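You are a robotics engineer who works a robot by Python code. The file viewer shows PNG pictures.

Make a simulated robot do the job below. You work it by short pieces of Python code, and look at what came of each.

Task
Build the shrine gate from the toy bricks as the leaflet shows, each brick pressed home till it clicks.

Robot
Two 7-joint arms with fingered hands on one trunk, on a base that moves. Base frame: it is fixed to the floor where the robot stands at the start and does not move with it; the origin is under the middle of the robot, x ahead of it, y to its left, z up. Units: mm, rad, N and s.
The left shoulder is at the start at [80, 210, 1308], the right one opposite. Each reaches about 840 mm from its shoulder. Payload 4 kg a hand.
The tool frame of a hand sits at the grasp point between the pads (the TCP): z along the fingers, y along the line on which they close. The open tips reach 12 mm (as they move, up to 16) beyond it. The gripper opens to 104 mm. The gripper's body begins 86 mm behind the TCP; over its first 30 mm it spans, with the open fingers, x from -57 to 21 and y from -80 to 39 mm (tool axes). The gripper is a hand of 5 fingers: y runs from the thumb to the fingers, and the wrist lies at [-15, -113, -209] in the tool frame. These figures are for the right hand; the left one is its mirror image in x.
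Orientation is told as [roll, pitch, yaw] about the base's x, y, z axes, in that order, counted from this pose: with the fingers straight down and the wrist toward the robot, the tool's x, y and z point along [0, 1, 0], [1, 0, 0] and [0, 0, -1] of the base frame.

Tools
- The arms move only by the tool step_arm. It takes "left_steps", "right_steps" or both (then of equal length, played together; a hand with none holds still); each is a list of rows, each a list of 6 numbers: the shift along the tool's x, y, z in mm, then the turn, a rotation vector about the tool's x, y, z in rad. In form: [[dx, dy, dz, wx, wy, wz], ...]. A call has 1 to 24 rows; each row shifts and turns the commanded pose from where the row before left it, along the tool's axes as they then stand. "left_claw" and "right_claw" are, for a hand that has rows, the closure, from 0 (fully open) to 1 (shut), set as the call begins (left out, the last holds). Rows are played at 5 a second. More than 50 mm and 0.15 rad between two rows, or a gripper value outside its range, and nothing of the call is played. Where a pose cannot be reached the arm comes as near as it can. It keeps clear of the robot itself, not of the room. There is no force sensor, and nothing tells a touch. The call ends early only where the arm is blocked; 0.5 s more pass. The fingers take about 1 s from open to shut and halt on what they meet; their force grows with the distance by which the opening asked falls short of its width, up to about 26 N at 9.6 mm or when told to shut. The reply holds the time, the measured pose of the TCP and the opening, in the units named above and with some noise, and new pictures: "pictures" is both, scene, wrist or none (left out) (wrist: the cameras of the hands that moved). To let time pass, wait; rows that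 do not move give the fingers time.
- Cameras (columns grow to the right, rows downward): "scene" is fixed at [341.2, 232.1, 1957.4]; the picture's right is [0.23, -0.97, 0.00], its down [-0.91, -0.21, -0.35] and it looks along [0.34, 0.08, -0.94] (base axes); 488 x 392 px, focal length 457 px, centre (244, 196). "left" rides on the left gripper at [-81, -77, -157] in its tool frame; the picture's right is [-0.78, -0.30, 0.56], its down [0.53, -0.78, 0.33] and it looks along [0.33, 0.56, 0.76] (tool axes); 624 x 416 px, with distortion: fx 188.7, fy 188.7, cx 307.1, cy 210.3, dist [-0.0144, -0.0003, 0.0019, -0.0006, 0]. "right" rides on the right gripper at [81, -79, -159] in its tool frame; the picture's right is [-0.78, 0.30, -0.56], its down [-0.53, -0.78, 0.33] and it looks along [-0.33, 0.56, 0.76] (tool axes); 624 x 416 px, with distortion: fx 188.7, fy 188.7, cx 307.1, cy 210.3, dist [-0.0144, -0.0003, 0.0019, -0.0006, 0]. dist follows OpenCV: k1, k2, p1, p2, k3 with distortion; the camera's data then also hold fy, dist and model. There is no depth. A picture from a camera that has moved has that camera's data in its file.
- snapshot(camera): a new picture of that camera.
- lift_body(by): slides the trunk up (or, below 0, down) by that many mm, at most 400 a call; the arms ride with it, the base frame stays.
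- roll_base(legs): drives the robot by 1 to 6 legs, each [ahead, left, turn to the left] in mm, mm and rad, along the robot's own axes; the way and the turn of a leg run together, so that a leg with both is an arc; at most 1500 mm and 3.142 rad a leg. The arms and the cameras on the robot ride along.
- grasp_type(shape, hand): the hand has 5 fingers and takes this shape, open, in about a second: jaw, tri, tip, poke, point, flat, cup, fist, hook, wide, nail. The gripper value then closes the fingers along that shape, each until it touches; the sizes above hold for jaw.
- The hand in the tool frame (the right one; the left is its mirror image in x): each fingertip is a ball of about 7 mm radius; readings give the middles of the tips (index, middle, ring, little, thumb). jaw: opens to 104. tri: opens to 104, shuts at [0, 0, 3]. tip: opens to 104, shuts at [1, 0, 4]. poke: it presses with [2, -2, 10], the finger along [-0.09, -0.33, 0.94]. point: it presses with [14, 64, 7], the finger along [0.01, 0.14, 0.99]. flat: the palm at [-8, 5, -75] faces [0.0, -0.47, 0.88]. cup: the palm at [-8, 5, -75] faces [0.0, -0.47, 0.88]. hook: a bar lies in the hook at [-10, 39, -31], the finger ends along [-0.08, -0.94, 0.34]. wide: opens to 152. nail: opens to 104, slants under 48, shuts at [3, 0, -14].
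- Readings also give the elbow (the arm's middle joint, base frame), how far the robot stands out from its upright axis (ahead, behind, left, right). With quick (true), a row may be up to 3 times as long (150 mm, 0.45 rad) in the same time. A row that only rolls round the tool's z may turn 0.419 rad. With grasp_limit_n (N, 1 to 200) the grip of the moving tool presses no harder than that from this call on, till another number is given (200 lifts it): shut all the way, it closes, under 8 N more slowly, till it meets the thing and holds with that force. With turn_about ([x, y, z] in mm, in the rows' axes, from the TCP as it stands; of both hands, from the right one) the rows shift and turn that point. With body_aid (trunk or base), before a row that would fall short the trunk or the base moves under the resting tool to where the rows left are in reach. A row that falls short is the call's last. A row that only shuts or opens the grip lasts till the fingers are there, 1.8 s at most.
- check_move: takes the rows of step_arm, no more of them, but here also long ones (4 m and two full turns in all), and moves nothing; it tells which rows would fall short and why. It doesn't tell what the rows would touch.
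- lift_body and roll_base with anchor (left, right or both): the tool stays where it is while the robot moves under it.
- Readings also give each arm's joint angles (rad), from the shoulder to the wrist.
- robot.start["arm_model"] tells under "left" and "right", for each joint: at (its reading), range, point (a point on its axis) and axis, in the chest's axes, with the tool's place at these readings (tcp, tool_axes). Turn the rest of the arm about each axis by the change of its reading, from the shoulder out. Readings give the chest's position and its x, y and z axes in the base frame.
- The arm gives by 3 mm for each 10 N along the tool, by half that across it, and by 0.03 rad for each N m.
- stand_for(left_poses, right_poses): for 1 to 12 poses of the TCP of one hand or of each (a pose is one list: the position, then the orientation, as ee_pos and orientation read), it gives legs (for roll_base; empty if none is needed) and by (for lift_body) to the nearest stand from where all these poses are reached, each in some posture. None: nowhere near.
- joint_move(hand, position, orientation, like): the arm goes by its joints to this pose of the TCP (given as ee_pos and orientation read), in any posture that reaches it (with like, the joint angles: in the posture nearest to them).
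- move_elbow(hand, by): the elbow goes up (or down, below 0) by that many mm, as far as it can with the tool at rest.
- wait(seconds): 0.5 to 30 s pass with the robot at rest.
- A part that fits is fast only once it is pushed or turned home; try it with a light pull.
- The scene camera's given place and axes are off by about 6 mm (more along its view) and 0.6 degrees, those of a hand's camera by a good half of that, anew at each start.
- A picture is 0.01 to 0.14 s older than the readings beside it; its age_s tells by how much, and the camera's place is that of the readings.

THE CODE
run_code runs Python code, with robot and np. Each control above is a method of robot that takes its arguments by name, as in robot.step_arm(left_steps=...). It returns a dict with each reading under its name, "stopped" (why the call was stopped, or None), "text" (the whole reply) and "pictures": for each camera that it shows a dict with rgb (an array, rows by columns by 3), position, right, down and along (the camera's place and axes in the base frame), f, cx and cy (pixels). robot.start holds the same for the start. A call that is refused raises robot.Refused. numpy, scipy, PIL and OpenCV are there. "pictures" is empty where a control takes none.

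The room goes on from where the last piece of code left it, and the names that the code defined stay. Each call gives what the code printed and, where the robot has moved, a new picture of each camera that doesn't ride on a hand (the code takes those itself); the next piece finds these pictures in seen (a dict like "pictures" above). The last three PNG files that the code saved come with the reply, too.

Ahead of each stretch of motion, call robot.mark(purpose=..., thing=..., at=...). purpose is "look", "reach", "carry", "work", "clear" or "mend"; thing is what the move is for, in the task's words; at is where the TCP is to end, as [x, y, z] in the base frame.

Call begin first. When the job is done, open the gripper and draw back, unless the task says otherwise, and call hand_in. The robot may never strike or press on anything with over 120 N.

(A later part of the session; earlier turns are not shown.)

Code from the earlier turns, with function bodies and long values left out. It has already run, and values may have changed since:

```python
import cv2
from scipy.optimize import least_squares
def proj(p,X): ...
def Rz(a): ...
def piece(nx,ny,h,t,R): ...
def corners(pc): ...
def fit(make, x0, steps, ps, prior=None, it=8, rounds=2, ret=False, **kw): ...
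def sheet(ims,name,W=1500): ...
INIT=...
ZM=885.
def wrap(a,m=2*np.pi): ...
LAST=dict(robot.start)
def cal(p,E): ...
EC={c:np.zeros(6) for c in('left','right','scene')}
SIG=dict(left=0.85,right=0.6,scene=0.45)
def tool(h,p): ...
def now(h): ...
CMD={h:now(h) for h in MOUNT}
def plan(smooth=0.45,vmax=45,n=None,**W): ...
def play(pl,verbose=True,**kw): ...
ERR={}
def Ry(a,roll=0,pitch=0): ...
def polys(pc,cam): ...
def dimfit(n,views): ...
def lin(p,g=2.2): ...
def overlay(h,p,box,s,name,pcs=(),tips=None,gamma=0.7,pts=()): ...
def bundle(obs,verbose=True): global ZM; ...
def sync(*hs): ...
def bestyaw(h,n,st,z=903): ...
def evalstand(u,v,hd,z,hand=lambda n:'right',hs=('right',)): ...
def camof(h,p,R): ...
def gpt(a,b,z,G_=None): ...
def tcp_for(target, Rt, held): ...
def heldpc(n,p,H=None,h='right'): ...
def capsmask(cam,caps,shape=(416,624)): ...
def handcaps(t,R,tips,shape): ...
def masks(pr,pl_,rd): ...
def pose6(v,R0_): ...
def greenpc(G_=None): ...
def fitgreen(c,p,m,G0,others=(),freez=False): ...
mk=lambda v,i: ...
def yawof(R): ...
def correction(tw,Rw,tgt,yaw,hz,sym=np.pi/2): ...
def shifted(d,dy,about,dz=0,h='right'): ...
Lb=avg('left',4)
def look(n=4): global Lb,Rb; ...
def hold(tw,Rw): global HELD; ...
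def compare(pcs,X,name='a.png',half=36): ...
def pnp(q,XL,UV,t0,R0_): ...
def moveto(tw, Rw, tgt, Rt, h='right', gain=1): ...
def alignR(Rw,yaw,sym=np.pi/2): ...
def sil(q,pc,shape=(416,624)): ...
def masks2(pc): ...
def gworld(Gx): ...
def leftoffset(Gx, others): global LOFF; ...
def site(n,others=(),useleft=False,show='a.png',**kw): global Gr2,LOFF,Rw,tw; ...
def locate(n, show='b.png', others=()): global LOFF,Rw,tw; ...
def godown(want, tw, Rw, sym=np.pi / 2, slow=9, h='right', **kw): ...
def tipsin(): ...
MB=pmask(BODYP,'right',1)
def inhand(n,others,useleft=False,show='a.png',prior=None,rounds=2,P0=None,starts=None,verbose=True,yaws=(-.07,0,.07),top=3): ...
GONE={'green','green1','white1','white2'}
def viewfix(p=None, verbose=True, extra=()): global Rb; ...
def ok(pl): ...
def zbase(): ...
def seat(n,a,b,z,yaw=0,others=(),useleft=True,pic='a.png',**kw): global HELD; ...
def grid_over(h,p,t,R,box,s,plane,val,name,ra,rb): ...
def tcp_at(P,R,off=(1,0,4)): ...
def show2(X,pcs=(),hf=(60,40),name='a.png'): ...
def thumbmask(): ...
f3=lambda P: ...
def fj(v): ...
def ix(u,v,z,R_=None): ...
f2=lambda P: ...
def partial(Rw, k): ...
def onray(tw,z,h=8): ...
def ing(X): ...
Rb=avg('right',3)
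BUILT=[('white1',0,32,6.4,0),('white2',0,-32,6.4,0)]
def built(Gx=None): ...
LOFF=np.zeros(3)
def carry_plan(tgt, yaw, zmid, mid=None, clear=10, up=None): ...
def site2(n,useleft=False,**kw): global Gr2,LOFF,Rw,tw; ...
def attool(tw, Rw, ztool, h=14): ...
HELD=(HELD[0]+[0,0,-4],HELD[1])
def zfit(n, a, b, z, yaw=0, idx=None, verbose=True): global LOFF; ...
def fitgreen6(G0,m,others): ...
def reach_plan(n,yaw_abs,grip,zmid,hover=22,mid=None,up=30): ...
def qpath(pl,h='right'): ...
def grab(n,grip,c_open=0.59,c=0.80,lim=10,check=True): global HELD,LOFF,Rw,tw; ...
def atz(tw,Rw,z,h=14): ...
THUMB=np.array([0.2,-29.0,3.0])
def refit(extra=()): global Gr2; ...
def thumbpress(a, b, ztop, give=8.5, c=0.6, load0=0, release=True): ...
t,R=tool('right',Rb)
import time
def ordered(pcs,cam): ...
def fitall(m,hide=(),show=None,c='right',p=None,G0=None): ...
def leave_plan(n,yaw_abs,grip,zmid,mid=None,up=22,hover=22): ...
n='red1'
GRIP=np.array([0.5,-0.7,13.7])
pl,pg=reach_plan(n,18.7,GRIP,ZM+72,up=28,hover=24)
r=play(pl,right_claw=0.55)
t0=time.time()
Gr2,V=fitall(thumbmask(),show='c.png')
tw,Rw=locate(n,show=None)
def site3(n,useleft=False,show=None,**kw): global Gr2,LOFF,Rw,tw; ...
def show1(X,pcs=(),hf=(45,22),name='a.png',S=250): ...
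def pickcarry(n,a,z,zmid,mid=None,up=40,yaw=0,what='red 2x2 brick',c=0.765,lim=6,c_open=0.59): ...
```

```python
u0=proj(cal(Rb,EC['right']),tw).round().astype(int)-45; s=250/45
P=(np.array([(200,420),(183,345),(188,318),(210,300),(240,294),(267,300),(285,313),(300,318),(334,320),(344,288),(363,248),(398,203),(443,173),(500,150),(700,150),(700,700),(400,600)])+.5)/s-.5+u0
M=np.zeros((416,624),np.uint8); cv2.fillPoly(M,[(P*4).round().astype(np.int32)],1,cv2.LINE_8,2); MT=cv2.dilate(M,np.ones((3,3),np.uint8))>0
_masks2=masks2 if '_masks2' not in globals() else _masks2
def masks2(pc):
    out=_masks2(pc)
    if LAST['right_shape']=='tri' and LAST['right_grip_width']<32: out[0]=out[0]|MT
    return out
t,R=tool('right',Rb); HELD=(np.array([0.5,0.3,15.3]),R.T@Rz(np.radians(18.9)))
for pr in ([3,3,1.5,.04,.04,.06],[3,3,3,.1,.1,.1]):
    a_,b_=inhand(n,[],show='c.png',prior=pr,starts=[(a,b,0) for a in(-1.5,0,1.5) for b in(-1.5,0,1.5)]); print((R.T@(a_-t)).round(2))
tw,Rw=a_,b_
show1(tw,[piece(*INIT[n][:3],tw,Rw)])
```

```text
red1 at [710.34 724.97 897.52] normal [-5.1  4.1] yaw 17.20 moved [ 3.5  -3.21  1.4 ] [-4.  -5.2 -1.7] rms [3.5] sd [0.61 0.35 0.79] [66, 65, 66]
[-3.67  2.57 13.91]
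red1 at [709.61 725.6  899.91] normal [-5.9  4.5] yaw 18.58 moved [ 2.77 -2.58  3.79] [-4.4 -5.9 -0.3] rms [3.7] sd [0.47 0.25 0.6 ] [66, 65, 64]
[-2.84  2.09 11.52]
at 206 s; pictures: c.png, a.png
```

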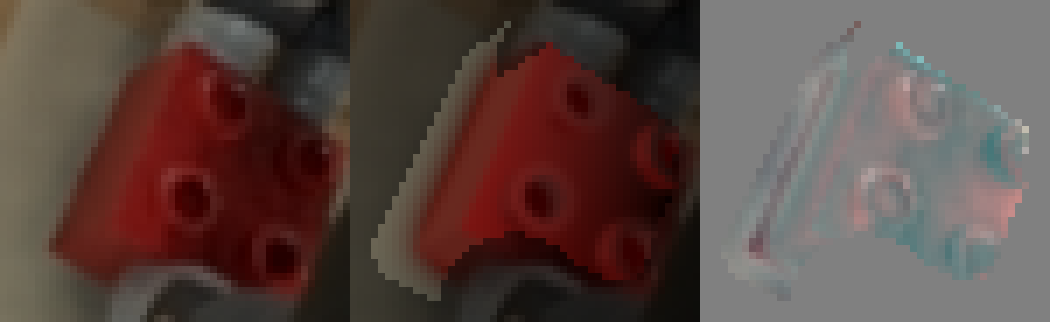

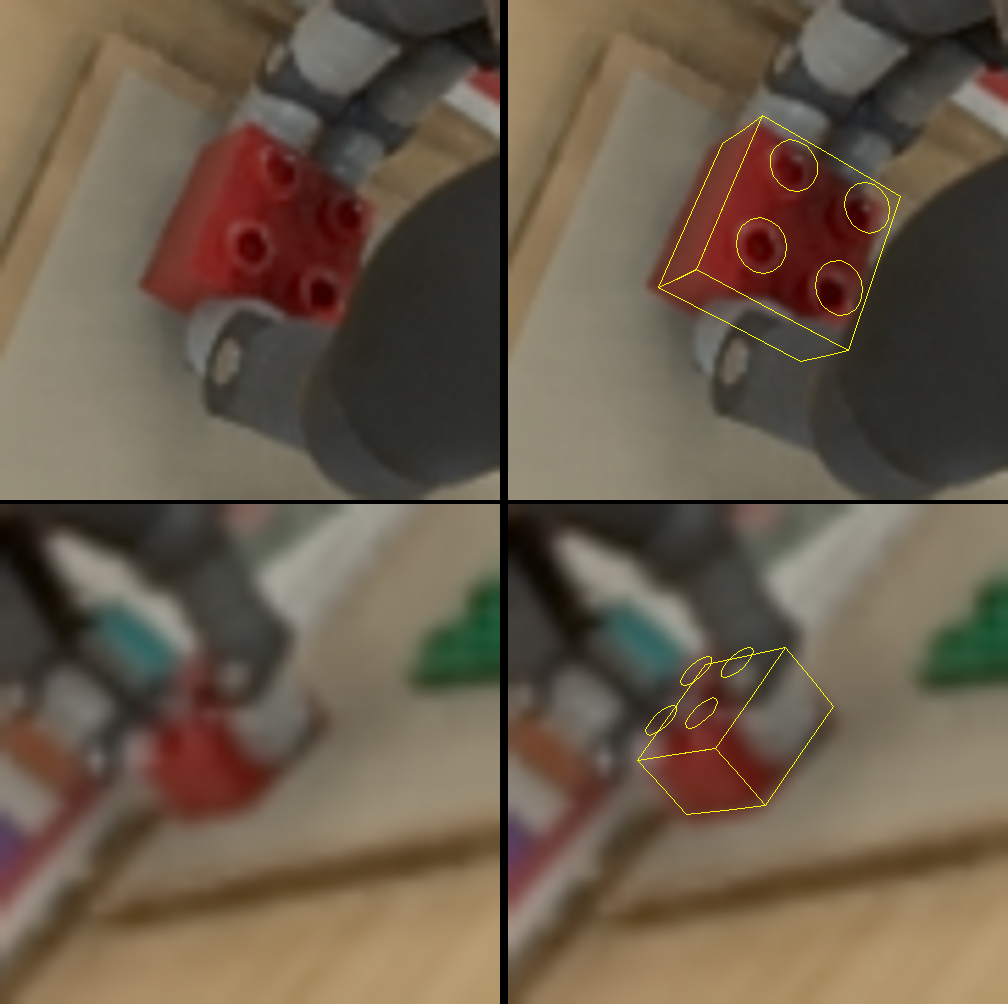

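```python
def studxy(pc):
    return np.array([[(i-(pc['nx']-1)/2)*16,(j-(pc['ny']-1)/2)*16,pc['h']] for i in range(pc['nx']) for j in range(pc['ny'])])
def findstuds(p,pc,mask,c='right',rng=2.5,minvis=.62,sel=None):
    q=cal(lin(p,1.2),EC[c]); out=[]; H,W=mask.shape; R_=pc['R']
    for k,S in enumerate(studxy(pc)):
        if sel is not None and k not in sel: continue
        base=pc['t']+R_@S
        def one(v): d=piece(1,1,0.01,base+R_@[v[0],v[1],0],R_); d['dim']={'GAP':-30}; return d
        def region(v,r_=6.3):
            a=np.linspace(0,6.28,16); X=np.array([[v[0]+r_*np.cos(t),v[1]+r_*np.sin(t),z] for t in a for z in(0,4.5)])@R_.T+base
            M=np.zeros((H,W),np.uint8); cv2.fillConvexPoly(M,cv2.convexHull((proj(q,X)*4).round().astype(np.int32)),1,cv2.LINE_8,2); return M>0
        u=proj(q,base+R_@[0,0,4.5])
        if not(8<u[0]<W-8 and 8<u[1]<H-8): continue
        # coarse: darkest spot inside a brighter ring
        g=q['rgb'].astype(np.float32).mean(2); sc=q['f']/((base-q['position'])@q['along'])
        dog=cv2.GaussianBlur(g,(0,0),1.5*sc)/(cv2.GaussianBlur(g,(0,0),3.2*sc)+2)
        gs=np.arange(-rng,rng+.01,.5); C=np.array([(a,b) for a in gs for b in gs]); uv=proj(q,base+np.c_[C,np.full(len(C),4.5)]@R_.T).astype(np.float32)
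        val=cv2.remap(dog,uv[None,:,0],uv[None,:,1],cv2.INTER_LINEAR)[0]; v=C[val.argmin()].astype(float)
        reg=region(v,5.3); vis=1-mask[reg].mean()
        if vis<minvis or mask[int(round(uv[val.argmin(),1])),int(round(uv[val.argmin(),0]))]: continue
        try:
            x,sd,V=fit(lambda v,i:([one(v)],None),v,[.3,.3],[(q,dict(mask=mask|~region(v,5.3),sig=SIG[c]))],prior=(v,[1,1]),pad=1,sc=10,ss=6,rounds=1,it=6)
        except Exception as e: continue
        if not V: continue
        out.append(dict(k=k,X=S+[0,0,4.5],uv=proj(q,base+R_@[x[0],x[1],4.5]),d=x,sd=float(np.linalg.norm(sd)),vis=vis,im=V[0].show(6),dog=float(val.min())))
    return out,q
def studpose(P0,mask,sz=1.5,st=2.0,p=None,verbose=True,rng=2.5,spx=.22):
    S,q=findstuds(Rb if p is None else p,P0,mask,rng=rng)
    X=np.array([s['X'] for s in S]); UV=np.array([s['uv'] for s in S]); w=np.array([s['vis'] for s in S])[:,None]**2/spx
    def f(v):
        t_,R_=pose6(v,P0['R']); return np.r_[((proj(q,X@R_.T+t_)-UV)*w).ravel(),(v[:2]-P0['t'][:2])/6,(v[2]-P0['t'][2])/sz,v[3:5]/np.radians(st),v[5]/.2]
    s=least_squares(f,np.r_[P0['t'],0,0,0],loss='soft_l1',f_scale=1.5)
    if verbose: print('studs',len(S),'res px',(s.fun[:2*len(S)]/np.repeat(w,2)).round(1)[:12],'vis',[round(x['vis'],2) for x in S][:8])
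    return (*pose6(s.x,P0['R']),S)
t,R=tool('right',Rb); P0=heldpc(n,Rb); m=masks2(P0)[0]
for sz,st in ((.3,.3),(1.5,2),(10,10)):
    a_,b_,S=studpose(P0,m,sz,st); print((R.T@(a_-t)).round(2),np.degrees(b_[:2,2]).round(1),np.degrees(yawof(b_)).round(2))
sheet([s['im'] for s in S],'c.png')
tw,Rw,S=studpose(P0,m,.3,.3); show1(tw,[piece(*INIT[n][:3],tw,Rw)],S=300)
```

```text
studs 3 res px [-0.  -0.   0.1 -0.1  0.   0. ] vis [np.float64(0.94), np.float64(0.75), np.float64(0.86)]
[-0.99  0.88 15.3 ] [ 0. -0.] 17.41
studs 3 res px [-0. -0.  0. -0.  0.  0.] vis [np.float64(0.94), np.float64(0.75), np.float64(0.86)]
[-0.85  0.79 15.23] [ 0.2 -0.2] 17.41
studs 3 res px [-0.  0. -0. -0.  0. -0.] vis [np.float64(0.94), np.float64(0.75), np.float64(0.86)]
[-0.28  0.25 14.5 ] [ 0.7 -0.5] 17.38
studs 3 res px [-0.  -0.   0.1 -0.1  0.   0. ] vis [np.float64(0.94), np.float64(0.75), np.float64(0.86)]
at 206 s; pictures: c.png, a.png
```

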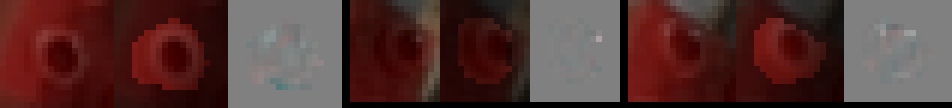

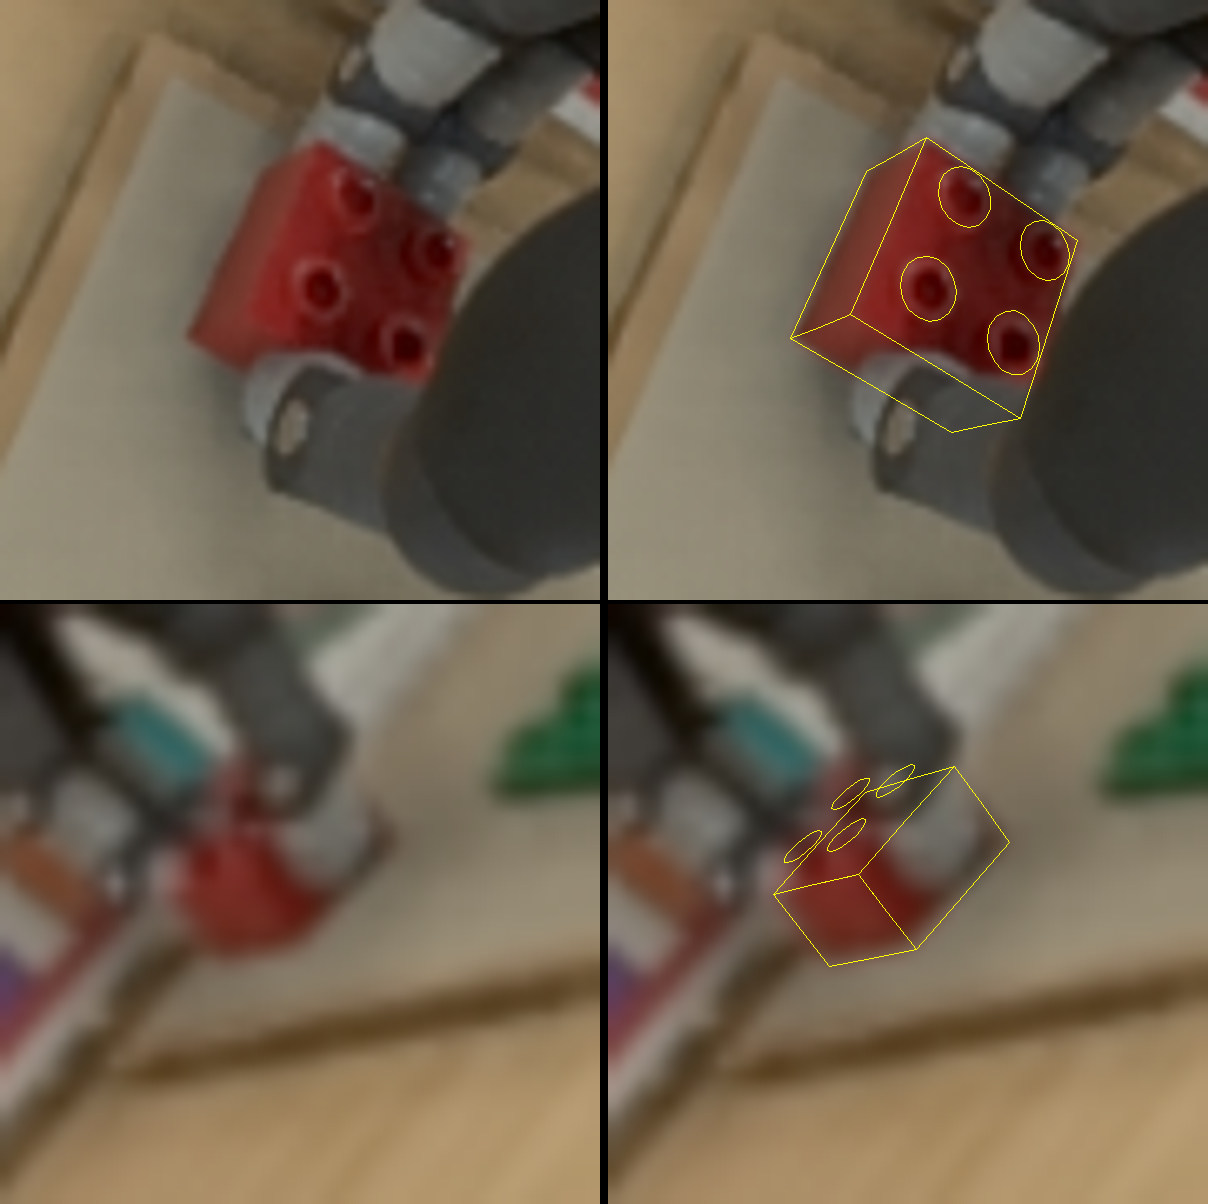

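```python
def heldmask(P0):
    if LAST['right_shape']=='tri' and LAST['right_grip_width']<32: return MT|MB
    return masks2(P0)[0]
def site4(n,sz=1.5,st=2.0,rng=2.5):
    global Gr2,tw,Rw,LOFF
    look(); P0=heldpc(n,Rb); m=masks2(P0)[0]|thumbmask()
    Gr2,V1=fitall(m,[P0]); Gl,V=fitall(masks2(P0)[1],[P0],c='left',p=Lb); LOFF=np.r_[Gr2[:2]-Gl[:2],Gr2[3]-Gl[3]]
    tw,Rw,S=studpose(P0,heldmask(P0),sz,st,rng=rng); hold(tw,Rw)
    print('green',Gr2.round(3),'| piece',ing(tw),'yaw %.2f'%np.degrees(wrap(yawof(Rw)-Gr2[2],np.pi/2)),'tilt a,b',np.degrees(Rz(-Gr2[2])@Rw[:,2])[:2].round(1),'in tool',HELD[0].round(2))
    return S
def carry(n,a,z,zmid,mid=None,up=40,yaw=0,what='red 2x2 brick',clear=8):
    robot.mark(purpose='carry',thing=what,at=(gpt(a,0,ZM+z,Gr2)+[0,0,HELD[0][2]]).round().tolist())
    pl=carry_plan(gpt(a,0,ZM+z+4.5,Gr2),Gr2[2]+yaw,zmid,mid=mid,up=up,clear=clear); o=ok(pl); print(o,len(pl['right'])); qpath(pl)
    if not o.startswith('every'): return False
    r=play(pl); print(r['right_fingertips'])
    site4(n,sz=2.5); show1(tw,[piece(*INIT[n][:3],tw,Rw)]); return True
hold(tw,Rw)
carry(n,48,25.6,ZM+72,up=42)
```

```text
every row is in reach 9
min q2 0.91  min margin 0.41  max err 0.0 [-0.89  0.91  1.15  1.21 -1.17 -1.12  0.62]
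t207.9 right at [631.34 642.07 948.4 ] rpy [ 0.09 -0.09 11.74] err [-1.73 -1.1  -1.41] [ 0.1  -0.07  0.18] w 21.6 q [-0.9   0.91  1.15  1.23 -1.16 -1.11  0.61]
["right joints allow a turn about the tool's z of: [1.222, -2.618]"]
[[9.5, 20.9, 4.2], [-9.4, 18.3, 4.0], [-24.6, -6.5, -57.2], [-35.8, -7.3, -62.7], [0.2, -19.4, 3.1]]
studs 3 res px [-0.  -0.1 -0.1 -0.2  0.   0.1] vis [np.float64(1.0), np.float64(0.81), np.float64(1.0)]
green [584.179 631.84    0.169  -0.343] | piece [47.06  1.9  39.4 ] yaw -2.69 tilt a,b [-0.2  0. ] in tool [-0.24 -1.18 13.93]
at 208 s; pictures: scene, a.png
```

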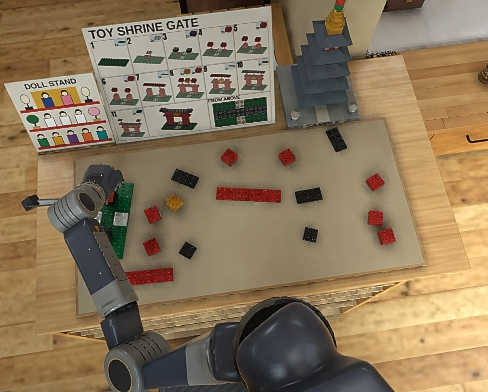

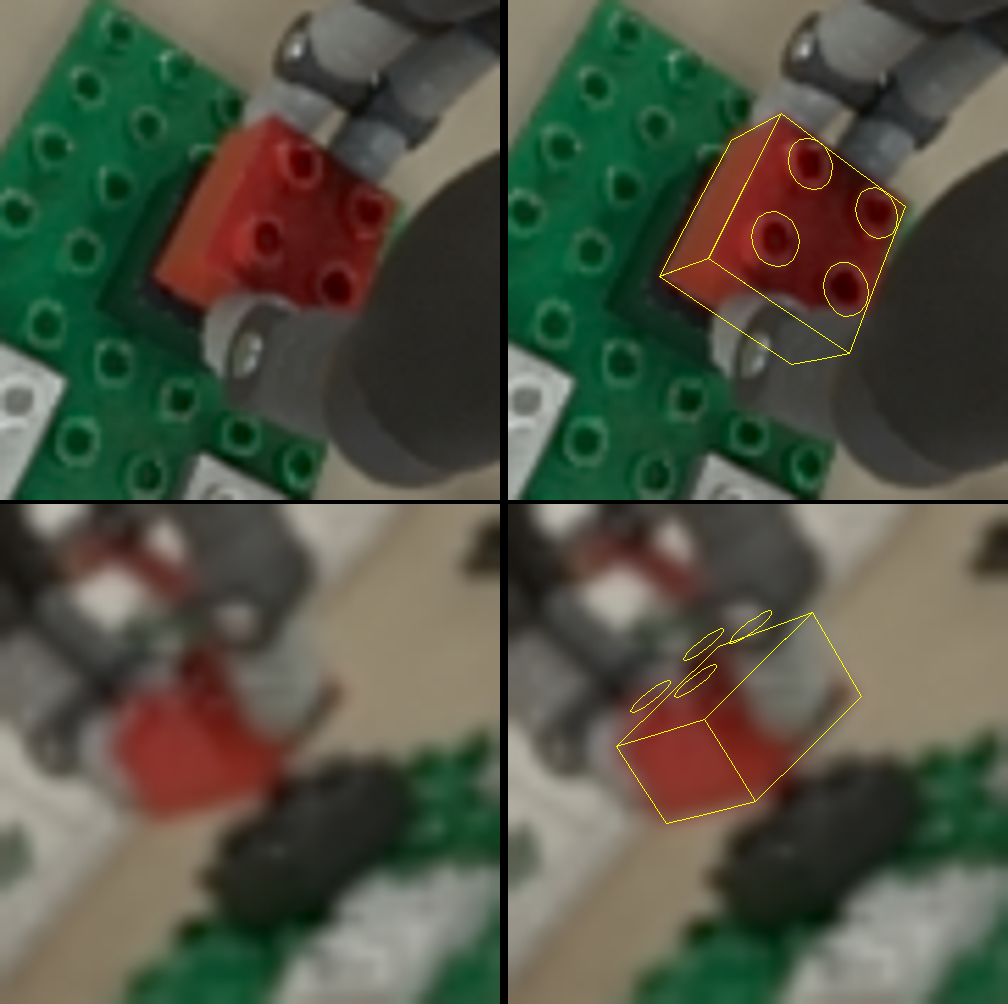

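```python
def heldmask(P0):
    if LAST['right_shape']=='tri' and LAST['right_grip_width']<32: return MT
    return masks2(P0)[0]
P0=heldpc(n,Rb); tw,Rw,S=studpose(P0,heldmask(P0),2,2); hold(tw,Rw); print(ing(tw),np.degrees(wrap(yawof(Rw)-Gr2[2],np.pi/2)),np.degrees(Rw[:2,2]))
def lower(n,a,z,dz=2.4,yaw=0,b=0):
    p,R=moveto(tw,Rw,gpt(a,b,ZM+Gr2[3]+z+dz,Gr2),alignR(Rw,Gr2[2]+yaw))
    r=play(plan(right=[(p+[0,0,4],R,6),(p,R,3)],smooth=0.3)); print(r['right_fingertips'])
    return looksite(n,a,z,yaw,b)
def looksite(n,a,z,yaw=0,b=0):
    site4(n,sz=2)
    for zz in (2.5,4.5): print(' if %.1f proud:'%zz,(ing(atz(tw,Rw,ZM+Gr2[3]+z+zz,h=INIT[n][2]+4.5))[:2]-[a,b]).round(2),end='')
    print(); tg=piece(*INIT[n][:3],gpt(a,b,ZM+Gr2[3]+z+2.5,Gr2),Rz(Gr2[2]+yaw)); show1(tw,[tg])
lower(n,48,25.6)
```

```text
studs 3 res px [-0.  -0.  -0.1 -0.1  0.   0.1] vis [np.float64(1.0), np.float64(0.88), np.float64(1.0)]
[46.79  2.07 39.99] -2.4887136415444284 [-0.26039749  0.10004954]
t209.7 right at [633.89 638.36 937.5 ] rpy [ 0.01  0.43 14.26] err [-0.77 -3.01 -0.32] [-0.19  0.16  0.21] w 22.0 q [-0.89  0.88  1.16  1.23 -1.11 -1.09  0.56]
["right joints allow a turn about the tool's z of: [1.222, -2.443]"]
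[[7.6, 19.9, 4.4], [-9.4, 18.3, 4.0], [-24.6, -6.5, -57.2], [-35.8, -7.3, -62.7], [-0.3, -18.4, 2.8]]
studs 3 res px [ 0.1 -0.3  0.2  0.1 -0.6  0.2] vis [np.float64(1.0), np.float64(0.91), np.float64(1.0)]
green [585.647 631.659   0.172  -0.119] | piece [49.66 -1.06 30.26] yaw -0.40 tilt a,b [-3.  -2.9] in tool [ 0.53  1.11 11.94]
 if 2.5 proud: [ 2.85 -2.1 ] if 4.5 proud: [ 1.74 -1.13]
at 210 s; pictures: scene, a.png
```

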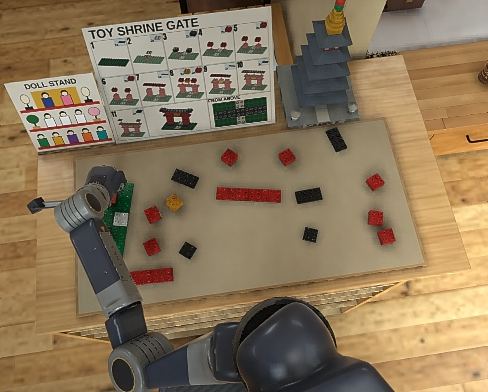

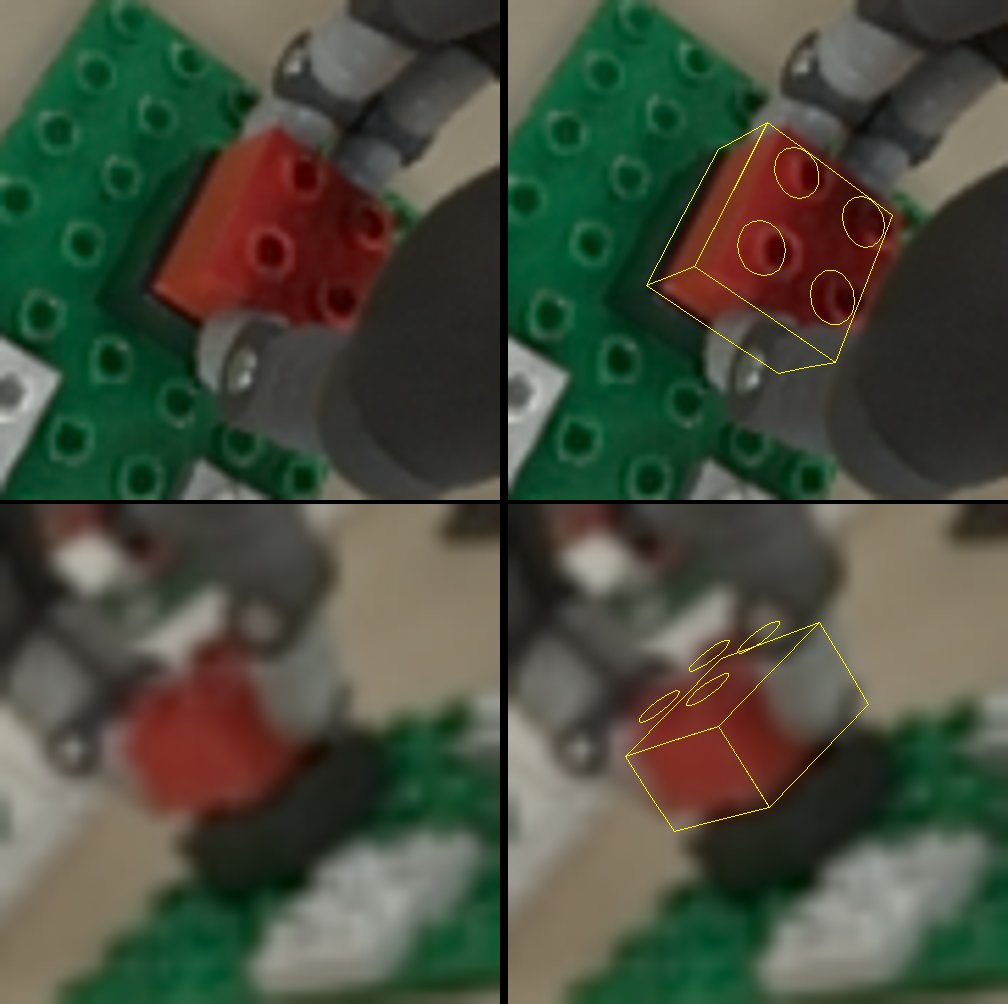

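```python
P0=piece(*INIT[n][:3],atz(tw,Rw,ZM+Gr2[3]+30.1,h=23.7),Rz(yawof(Rw)))
S,q=findstuds(Rb,P0,MT,minvis=.5); print([(s['k'],s['d'].round(2),round(s['vis'],2),round(s['sd'],2)) for s in S])
tw,Rw,S=studpose(P0,MT,.3,.7); print(ing(tw),np.degrees(wrap(yawof(Rw)-Gr2[2],np.pi/2)))
def slide(n,a,z,yaw=0,b=0,down=0.8,over=1.1):
    tw_=atz(tw,Rw,ZM+Gr2[3]+z+4.4,h=INIT[n][2]+4.5); tg=gpt(a,b,tw_[2]-down,Gr2); tg[:2]=tw_[:2]+(tg-tw_)[:2]*over
    p,R=moveto(tw_,Rz(yawof(Rw)),tg,alignR(Rw,Gr2[2]+yaw))
    r=play(plan(right=[(p,R)],smooth=0.3,n=3)); print(r['right_fingertips'])
    looksite(n,a,z,yaw,b)
slide(n,48,25.6)
```

```text
[(0, array([-1.12, -1.06]), np.float64(0.6), 0.44), (1, array([-1.6 , -1.18]), np.float64(1.0), 0.19), (2, array([-1.34, -0.85]), np.float64(0.9), 0.4), (3, array([-0.1, -2.1]), np.float64(1.0), 0.33)]
studs 3 res px [ 0.2 -0.4  0.3  0.  -1.   0.3] vis [np.float64(1.0), np.float64(0.9), np.float64(1.0)]
[48.7  -2.17 30.13] -0.393333747085266
t210.8 right at [633.1  641.92 935.4 ] rpy [ 0.14  0.29 14.56] err [-0.29 -1.73 -1.61] [-0.02  0.05  0.12] w 24.5 q [-0.89  0.88  1.16  1.23 -1.11 -1.08  0.56]
["right joints allow a turn about the tool's z of: [1.222, -2.443]"]
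[[7.6, 19.9, 4.4], [-9.4, 18.3, 4.0], [-24.6, -6.5, -57.2], [-35.8, -7.3, -62.7], [0.4, -19.5, 3.2]]
studs 3 res px [-0.   0.  -0.2 -0.1  0.1 -0. ] vis [np.float64(1.0), np.float64(0.77), np.float64(1.0)]
green [585.63  632.797   0.174  -0.411] | piece [49.21  0.63 28.57] yaw -0.28 tilt a,b [-2.5 -2.4] in tool [-0.22  0.92 11.83]
 if 2.5 proud: [1.47 0.41] if 4.5 proud: [0.36 1.37]
at 211 s; pictures: scene, a.png
```

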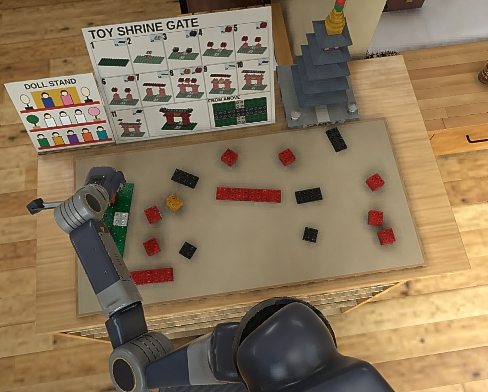

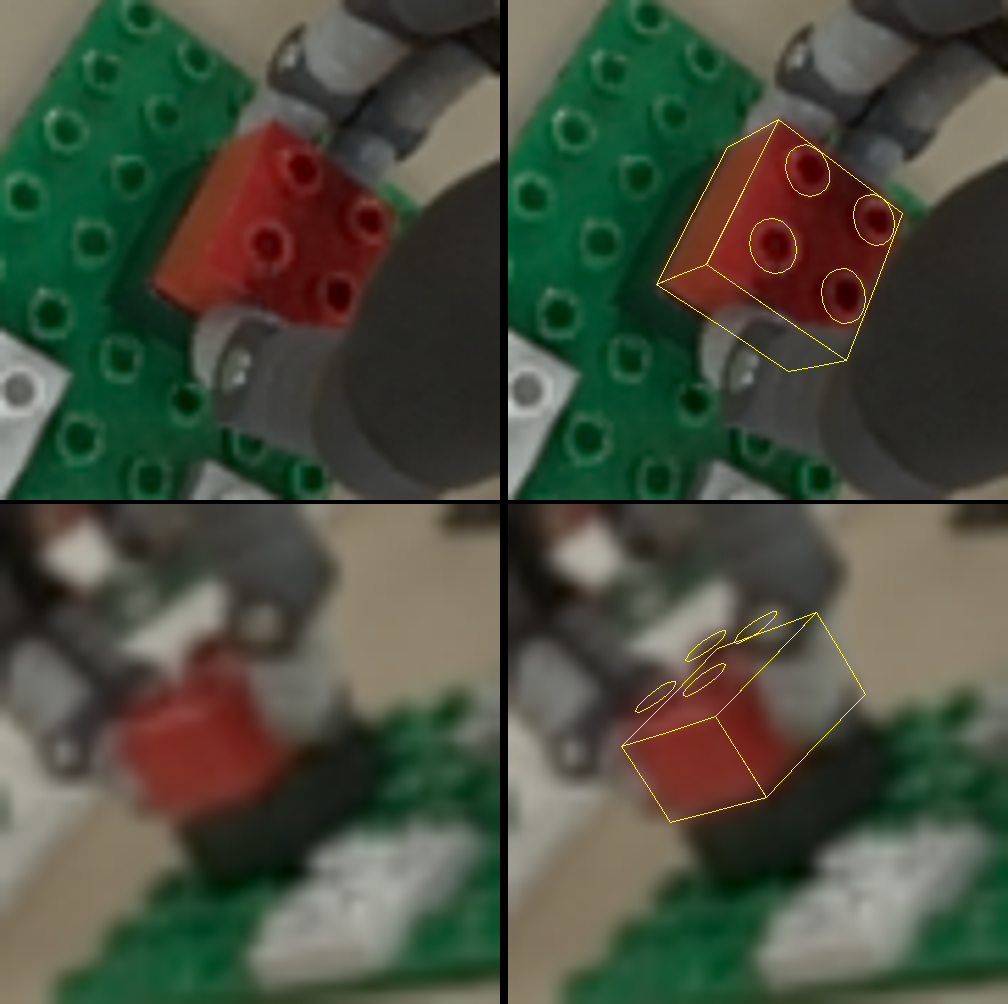

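```python
def levelheld():
    global HELD
    Rl=Ry(0)@HELD[1]; HELD=(HELD[0],Ry(0).T@Rz(yawof(Rl)))
_site4=site4 if '_site4' not in globals() else _site4
def site4(n,sz=1.5,st=1.2,rng=2.5):
    global HELD
    t,R=now('right'); h=INIT[n][2]+4.5; top=HELD[0]+HELD[1][:,2]*h; levelheld(); HELD=(top-HELD[1][:,2]*h,HELD[1])
    return _site4(n,sz,st,rng)
def proud(n,a,z,yaw=0,b=0,mask=None):
    # height of a piece that is square on its studs, from its own studs alone
    P0=piece(*INIT[n][:3],gpt(a,b,ZM+Gr2[3]+z+1.2,Gr2),Rz(Gr2[2]+yaw)); S,q=findstuds(Rb,P0,heldmask(P0) if mask is None else mask,rng=2)
    if not S: print('no studs seen'); return None
    X=np.array([s['X'] for s in S])@P0['R'].T+P0['t']; UV=np.array([s['uv'] for s in S])
    s=least_squares(lambda v:((proj(q,X+[0,0,v[0]])-UV)/.25).ravel(),[0.],loss='soft_l1'); e=(s.fun*.25).reshape(-1,2)
    print(n,'proud %.2f'%(s.x[0]+1.2),'from',len(S),'studs; rest px',e.mean(0).round(2),'spread %.2f'%e.std(0).mean()); return s.x[0]+1.2
def seatpush(n,a,z,k=6,yaw=0,b=0):
    global Gr2
    p,R=CMD['right']; z0=ing(tool('right',Rb)[0])[2]
    robot.mark(purpose='work',thing='press the piece home',at=(p+[0,0,-k]).round().tolist())
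    r=play({'right':[(p+[0,0,-k*f],R) for f in (.5,1)]}); print(r['right_fingertips'])
    look(); P0=piece(*INIT[n][:3],gpt(a,b,ZM+Gr2[3]+z+1,Gr2),Rz(Gr2[2]+yaw))
    Gr2,V=fitall(masks2(P0)[0]|thumbmask(),[P0]); d=z0-ing(tool('right',Rb)[0])[2]; print(Gr2.round(3),'went down %.1f of %.1f'%(d,k))
    pr=proud(n,a,z,yaw,b); tg=piece(*INIT[n][:3],gpt(a,b,ZM+Gr2[3]+z+(pr or 0),Gr2),Rz(Gr2[2]+yaw)); show1(tg['t'],[tg]); return k-d,pr
proud(n,48,25.6)
ld,pr=seatpush(n,48,25.6,6)
```

```text
red1 proud 3.69 from 3 studs; rest px [-0.05 -0.19] spread 0.12
t211.6 right at [632.83 641.67 931.1 ] rpy [ 0.19  0.24 14.5 ] err [-0.56 -1.98  0.09] [0.03 0.01 0.05] w 23.8 q [-0.89  0.87  1.16  1.22 -1.11 -1.07  0.57]
["right joints allow a turn about the tool's z of: [1.222, -2.443]"]
[[7.4, 21.1, 3.7], [-9.4, 18.3, 4.0], [-24.6, -6.5, -57.2], [-35.8, -7.3, -62.7], [0.4, -19.5, 3.2]]
[585.08  632.255   0.172   0.109] went down 4.8 of 6.0
red1 proud 3.59 from 2 studs; rest px [-0.05 -0.14] spread 0.03
at 212 s; pictures: scene, a.png
```

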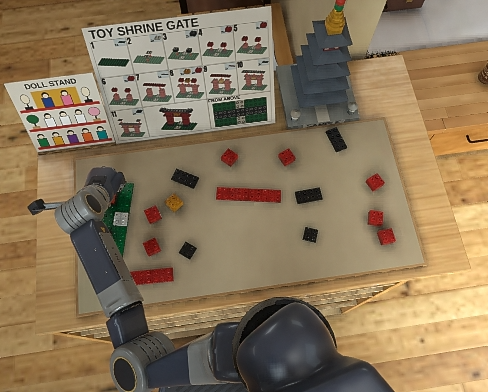

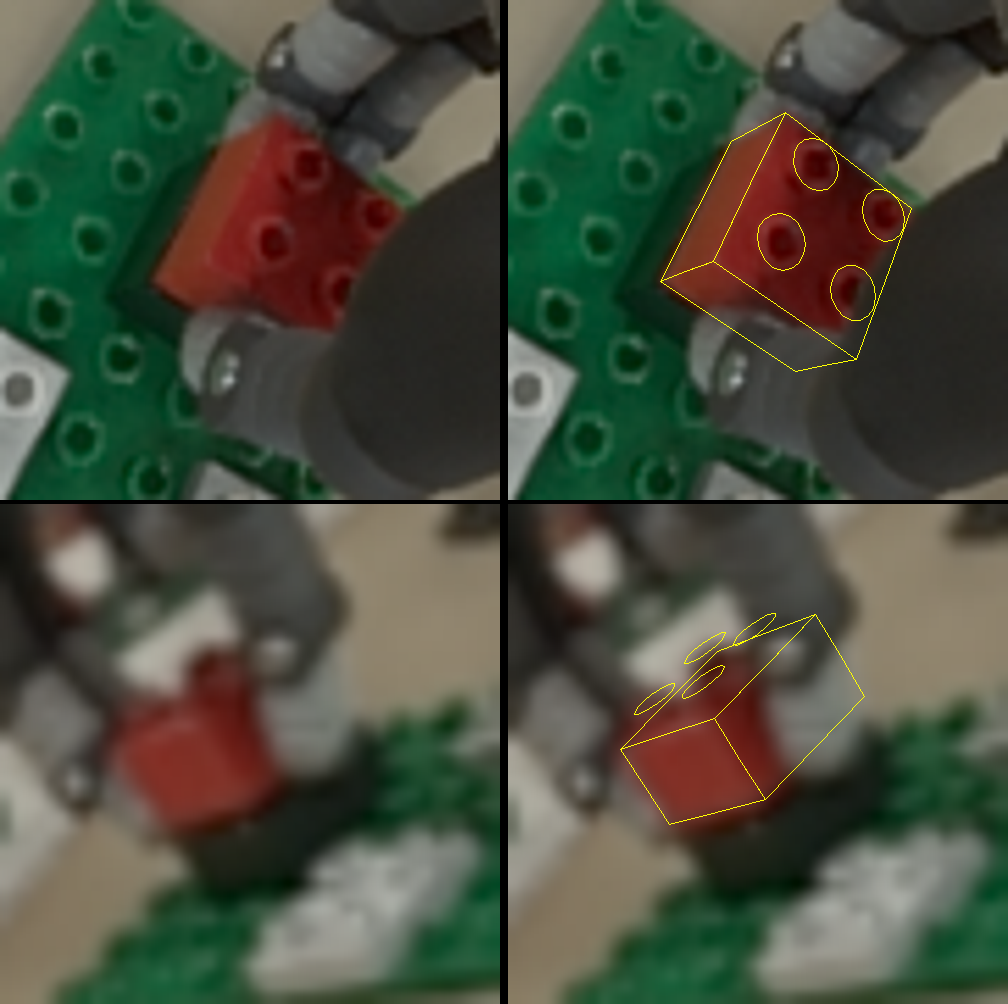

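```python
def finish(n,a,z,load0=1,yaw=0,b=0,give=8.5):
    global Gr2
    r=thumbpress(a,b,z+INIT[n][2],load0=load0,give=give)
    BUILT.append((n,a,b,z,yaw)); GONE.add(n)
    look(); Gr2,V=fitall(thumbmask(),[built()[-1]]); t,R=tool('right',Rb); th=ing(t+R@np.array(r['right_fingertips'][4]))
    print(Gr2.round(3),'thumb',th,'over the seated top %.1f'%(th[2]-z-INIT[n][2]),'give %.1f'%(ERR['right'][0][2]-Gr2[3]))
    show1(built()[-1]['t'],[built()[-1]])
finish(n,48,25.6)
```

```text
t215.5 right at [658.51 648.35 951.02] rpy [ 0.54  0.98 14.73] err [-2.55 -1.17  9.41] [0.18 0.82 0.28] w 44.4 q [-0.78  0.95  1.14  1.14 -1.12 -1.08  0.51]
["right joints allow a turn about the tool's z of: [1.047, -2.269]"]
[[8.0, 27.7, 3.6], [-9.1, 27.7, 4.1], [-25.1, -6.7, -56.1], [-36.8, -7.5, -62.4], [-1.0, -34.7, 3.3]]
[588.164 632.727   0.176   0.725] thumb [37.44 -0.7  52.17] over the seated top 7.4 give 8.7
at 215 s; pictures: scene, a.png
```

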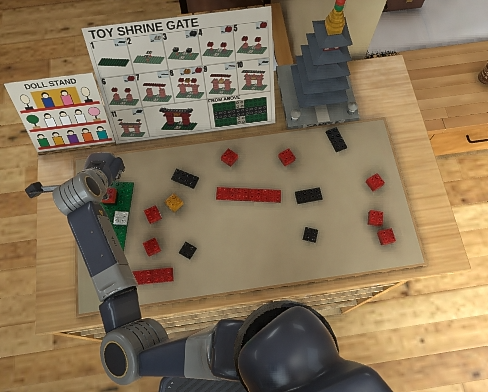

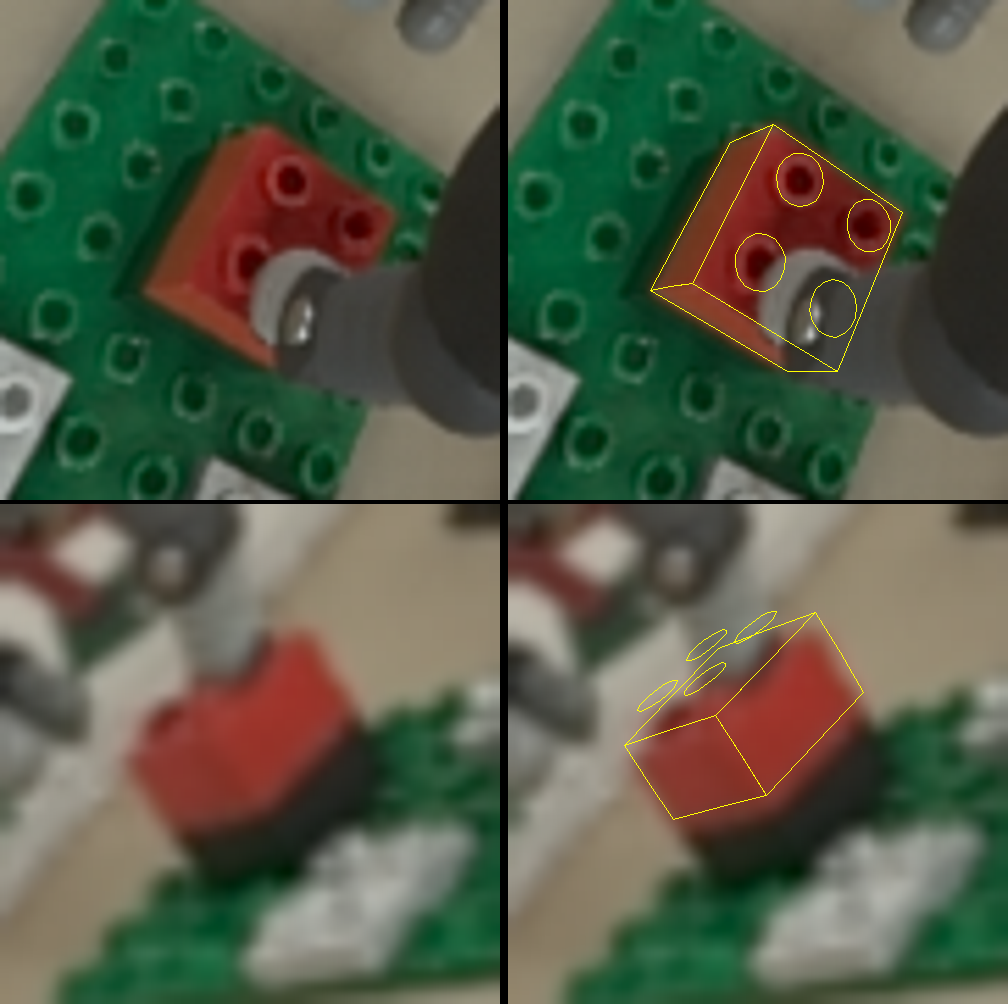

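```python
proud(n,48,25.6,mask=thumbmask()&~(cv2.erode(thumbmask().astype(np.uint8),np.ones((1,1),np.uint8))==2))
def thumbpress(a,b,ztop,give=8.5,c=0.60,load0=0,release=True,pr=3.4):
    p,R=CMD['right']; t,Rt_=tool('right',Rb); dc=p-t+[0,0,load0]
    P=lambda z:gpt(a,b,ZM+Gr2[3]+z,Gr2)-Rt_@THUMB+dc
    hi=P(ztop+pr+4.5+8+6)
    pre=[(p+[0,0,load0*.6],R),(p+[0,0,load0],R)] if release else []
    CMD0=CMD['right']; CMD['right']=(p+[0,0,load0],R)
    rest=plan(right=[(np.r_[p[:2],hi[2]],R,13),(hi,R,15),(P(ztop+pr+9),R,7)],smooth=0.2)['right']; CMD['right']=CMD0
    zs=np.linspace(ztop+pr+9,ztop+7.5-give-1.5,5)[1:]
    r=play({'right':pre+rest+[(P(z),R) for z in zs]},right_claw=c,grasp_limit_n=200); print(r['right_fingertips'])
    return r
def goto(n,yaw_abs,zmid,mid=None,up=24,hover=24,what='red 2x2 brick',c=0.55):
    global tw,Rw
    pl,pg=reach_plan(n,yaw_abs,GRIP,zmid,up=up,hover=hover,mid=mid); o=ok(pl); print(o,len(pl['right'])); qpath(pl)
    if not o.startswith('every'): return False
    robot.mark(purpose='reach',thing=what,at=pg.round().tolist())
    r=play(pl,right_claw=c); look(); tw,Rw=locate(n,show=None); tipsin(); show1(tw,[piece(*INIT[n][:3],tw,Rw)],(75,25)); return True
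n='red2'
goto(n,39.6,ZM+82,up=26)
Gr2,V=fitall(thumbmask()); print(Gr2.round(3)); proud('red1',48,25.6,mask=thumbmask()); proud('blkB2',-48,6.4,mask=thumbmask()); proud('white1',0,6.4,b=32,mask=thumbmask()); proud('white2',0,6.4,b=-32,mask=thumbmask())
```

```text
red1 proud -0.43 from 1 studs; rest px [-0.03 -0.12] spread 0.00
every row is in reach 9
min q2 0.31  min margin 0.72  max err 0.0 [-0.74  0.31  0.81  1.72 -0.28 -1.29  0.07]
t217.7 right at [624.02 529.31 932.3 ] rpy [-0.08 -0.14 39.6 ] err [ 1.4  -2.05 -1.81] [ 0.03 -0.16  0.01] w 45.5 q [-1.09  0.57  1.4   1.75 -0.44 -1.18 -0.24]
["right joints allow a turn about the tool's z of: [2.967, -1.92]"]
red2 at [621.57 528.5  894.05] normal [-0. -0.] yaw 39.64 moved [ 1.01 -1.   -1.36] [ 0. -0.  0.] rms [3.6] sd [0.18 0.08 0.31] [121, 123, 123]
in tool [ 0.99 -2.5  38.24]
tips in piece [array([33.3,  8.4, 33.9]), array([ 33.6, -10.3,  34.2]), array([-28. ,  -1.1,  35.2])]
[590.946 632.549   0.178  -0.343]
red1 proud 0.24 from 4 studs; rest px [-0.39 -0.38] spread 1.14
blkB2 proud 0.09 from 4 studs; rest px [1.21 0.71] spread 1.53
white1 proud 0.25 from 4 studs; rest px [0.35 0.43] spread 0.93
white2 proud -0.49 from 4 studs; rest px [-0.3  -0.32] spread 0.75
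at 218 s; pictures: scene, a.png
```

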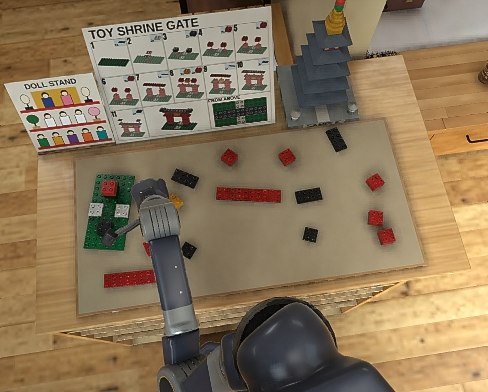

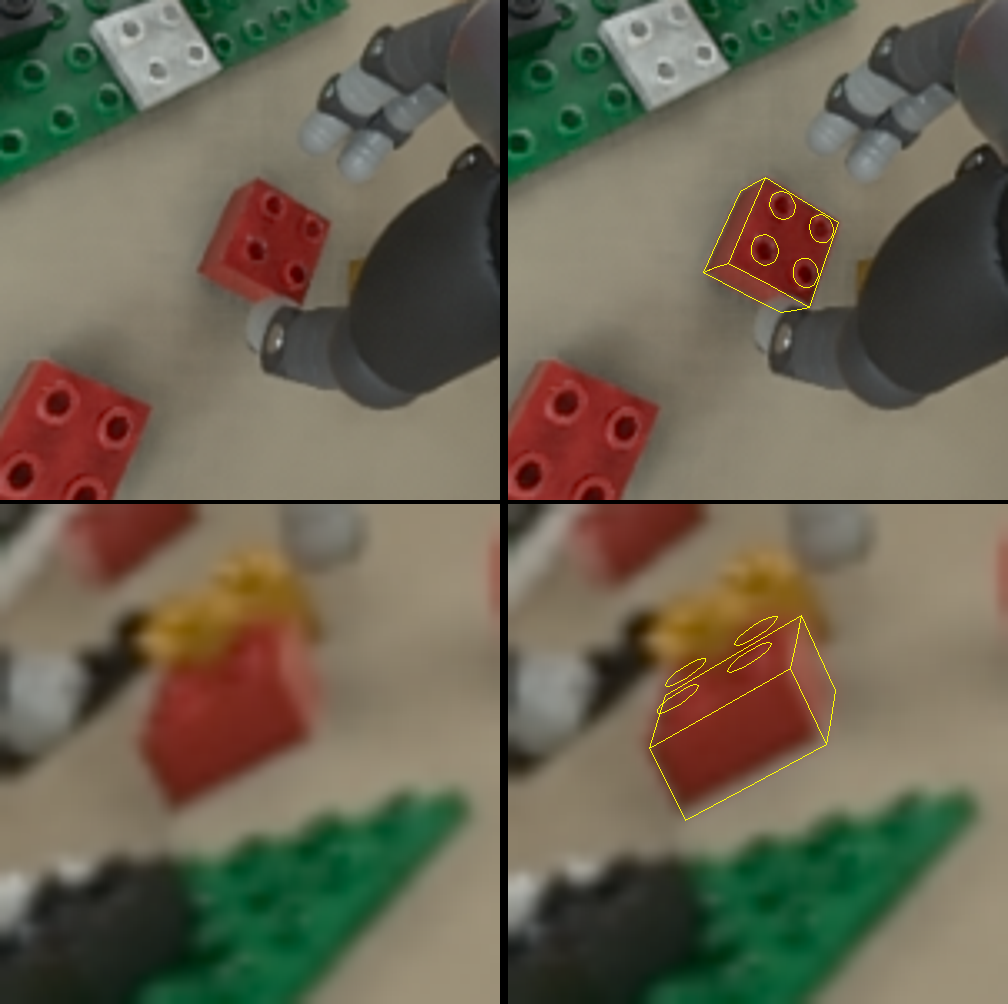

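```python
def grab(n,grip,c_open=0.59,c=0.765,lim=6):
    global tw,Rw,HELD,LOFF
    zmat=tw[2]; 
    r=godown(grip,tw,Rw,sym=np.pi if INIT[n][0]>2 else np.pi/2,right_claw=c_open,verbose=False)
    p,R=CMD['right']; r=play({'right':[(p,R)]*3},right_claw=c,grasp_limit_n=lim); print(r['right_fingertips'])
    look(); t,R=tool('right',Rb); zt_=.5*grip[2]+.5*(t[2]-zmat); HELD=(np.r_[grip[:2],zt_],R.T@Rz(yawof(Rw)))
    P0=heldpc(n,Rb); tw,Rw,S=studpose(P0,heldmask(P0),.8,1.0,rng=3); hold(tw,Rw); print('in tool',HELD[0].round(1),'prior z %.1f'%zt_,'tilt',np.degrees(Rw[:2,2]).round(1))
    good=len(S)>=2 and 19<r['right_grip_width']<31 and np.linalg.norm(HELD[0]-grip)<4
    if not good: print('GRIP DOUBTFUL'); show1(tw,[piece(*INIT[n][:3],tw,Rw)])
    return good
def carry(n,a,z,zmid,mid=None,up=40,yaw=0,what='red 2x2 brick',clear=7):
    robot.mark(purpose='carry',thing=what,at=(gpt(a,0,ZM+z,Gr2)+[0,0,HELD[0][2]]).round().tolist())
    pl=carry_plan(gpt(a,0,ZM+z+4.5,Gr2),Gr2[2]+yaw,zmid,mid=mid,up=up,clear=clear); o=ok(pl); print(o,len(pl['right'])); qpath(pl)
    if not o.startswith('every'): return False
    r=play(pl); print(r['right_fingertips'])
    site4(n,sz=1.0); show1(tw,[piece(*INIT[n][:3],tw,Rw)]); return True
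GRIP=np.array([0.0,-0.7,14.2]); Gr2[:2]-=[1.4,0]
if grab(n,GRIP): carry(n,-48,25.6,ZM+72,up=42)
```

```text
["right joints allow a turn about the tool's z of: [2.967, -2.094]"]
t220.5 right at [621.14 528.6  908.17] rpy [-0.05 -0.   39.48] err [ 0.44 -2.39 -1.89] [-0.04 -0.04 -0.15] w 27.6 q [-1.13  0.52  1.44  1.7  -0.4  -1.12 -0.21]
["right joints allow a turn about the tool's z of: [2.967, -2.094]"]
[[7.8, 20.4, 4.5], [-8.4, 19.9, 4.2], [-24.5, -7.4, -63.0], [-36.2, -7.2, -68.1], [0.2, -23.6, 2.8]]
studs 3 res px [ 0.  -0.  -0.8 -0.2  0.3  0.1] vis [np.float64(0.99), np.float64(0.93), np.float64(1.0)]
in tool [ 0.6 -1.5 13.8] prior z 14.2 tilt [-0.5  0.5]
every row is in reach 11
min q2 0.23  min margin 0.66  max err 0.0 [-1.16  0.76  1.11  1.4  -1.11 -1.27  0.74]
t223.2 right at [544.9  622.37 945.66] rpy [ 0.2  -0.11 13.01] err [-0.23 -3.18 -1.65] [ 0.22 -0.06  0.06] w 27.7 q [-1.23  0.84  1.27  1.43 -1.19 -1.18  0.69]
["right joints allow a turn about the tool's z of: [1.92, -3.665]"]
[[7.8, 20.4, 4.5], [-8.4, 19.9, 4.2], [-25.4, -4.3, -65.6], [-37.3, -4.4, -71.5], [0.2, -23.6, 2.8]]
studs 3 res px [ 5.8 -0.1 -0.1  2.  -1.5 -0.1] vis [np.float64(0.98), np.float64(0.82), np.float64(1.0)]
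green [590.695 633.243   0.172  -0.206] | piece [-48.09  -4.28  37.02] yaw -4.30 tilt a,b [-3.3  0.6] in tool [-1.39 -1.22 13.42]
at 223 s; pictures: scene, a.png
```

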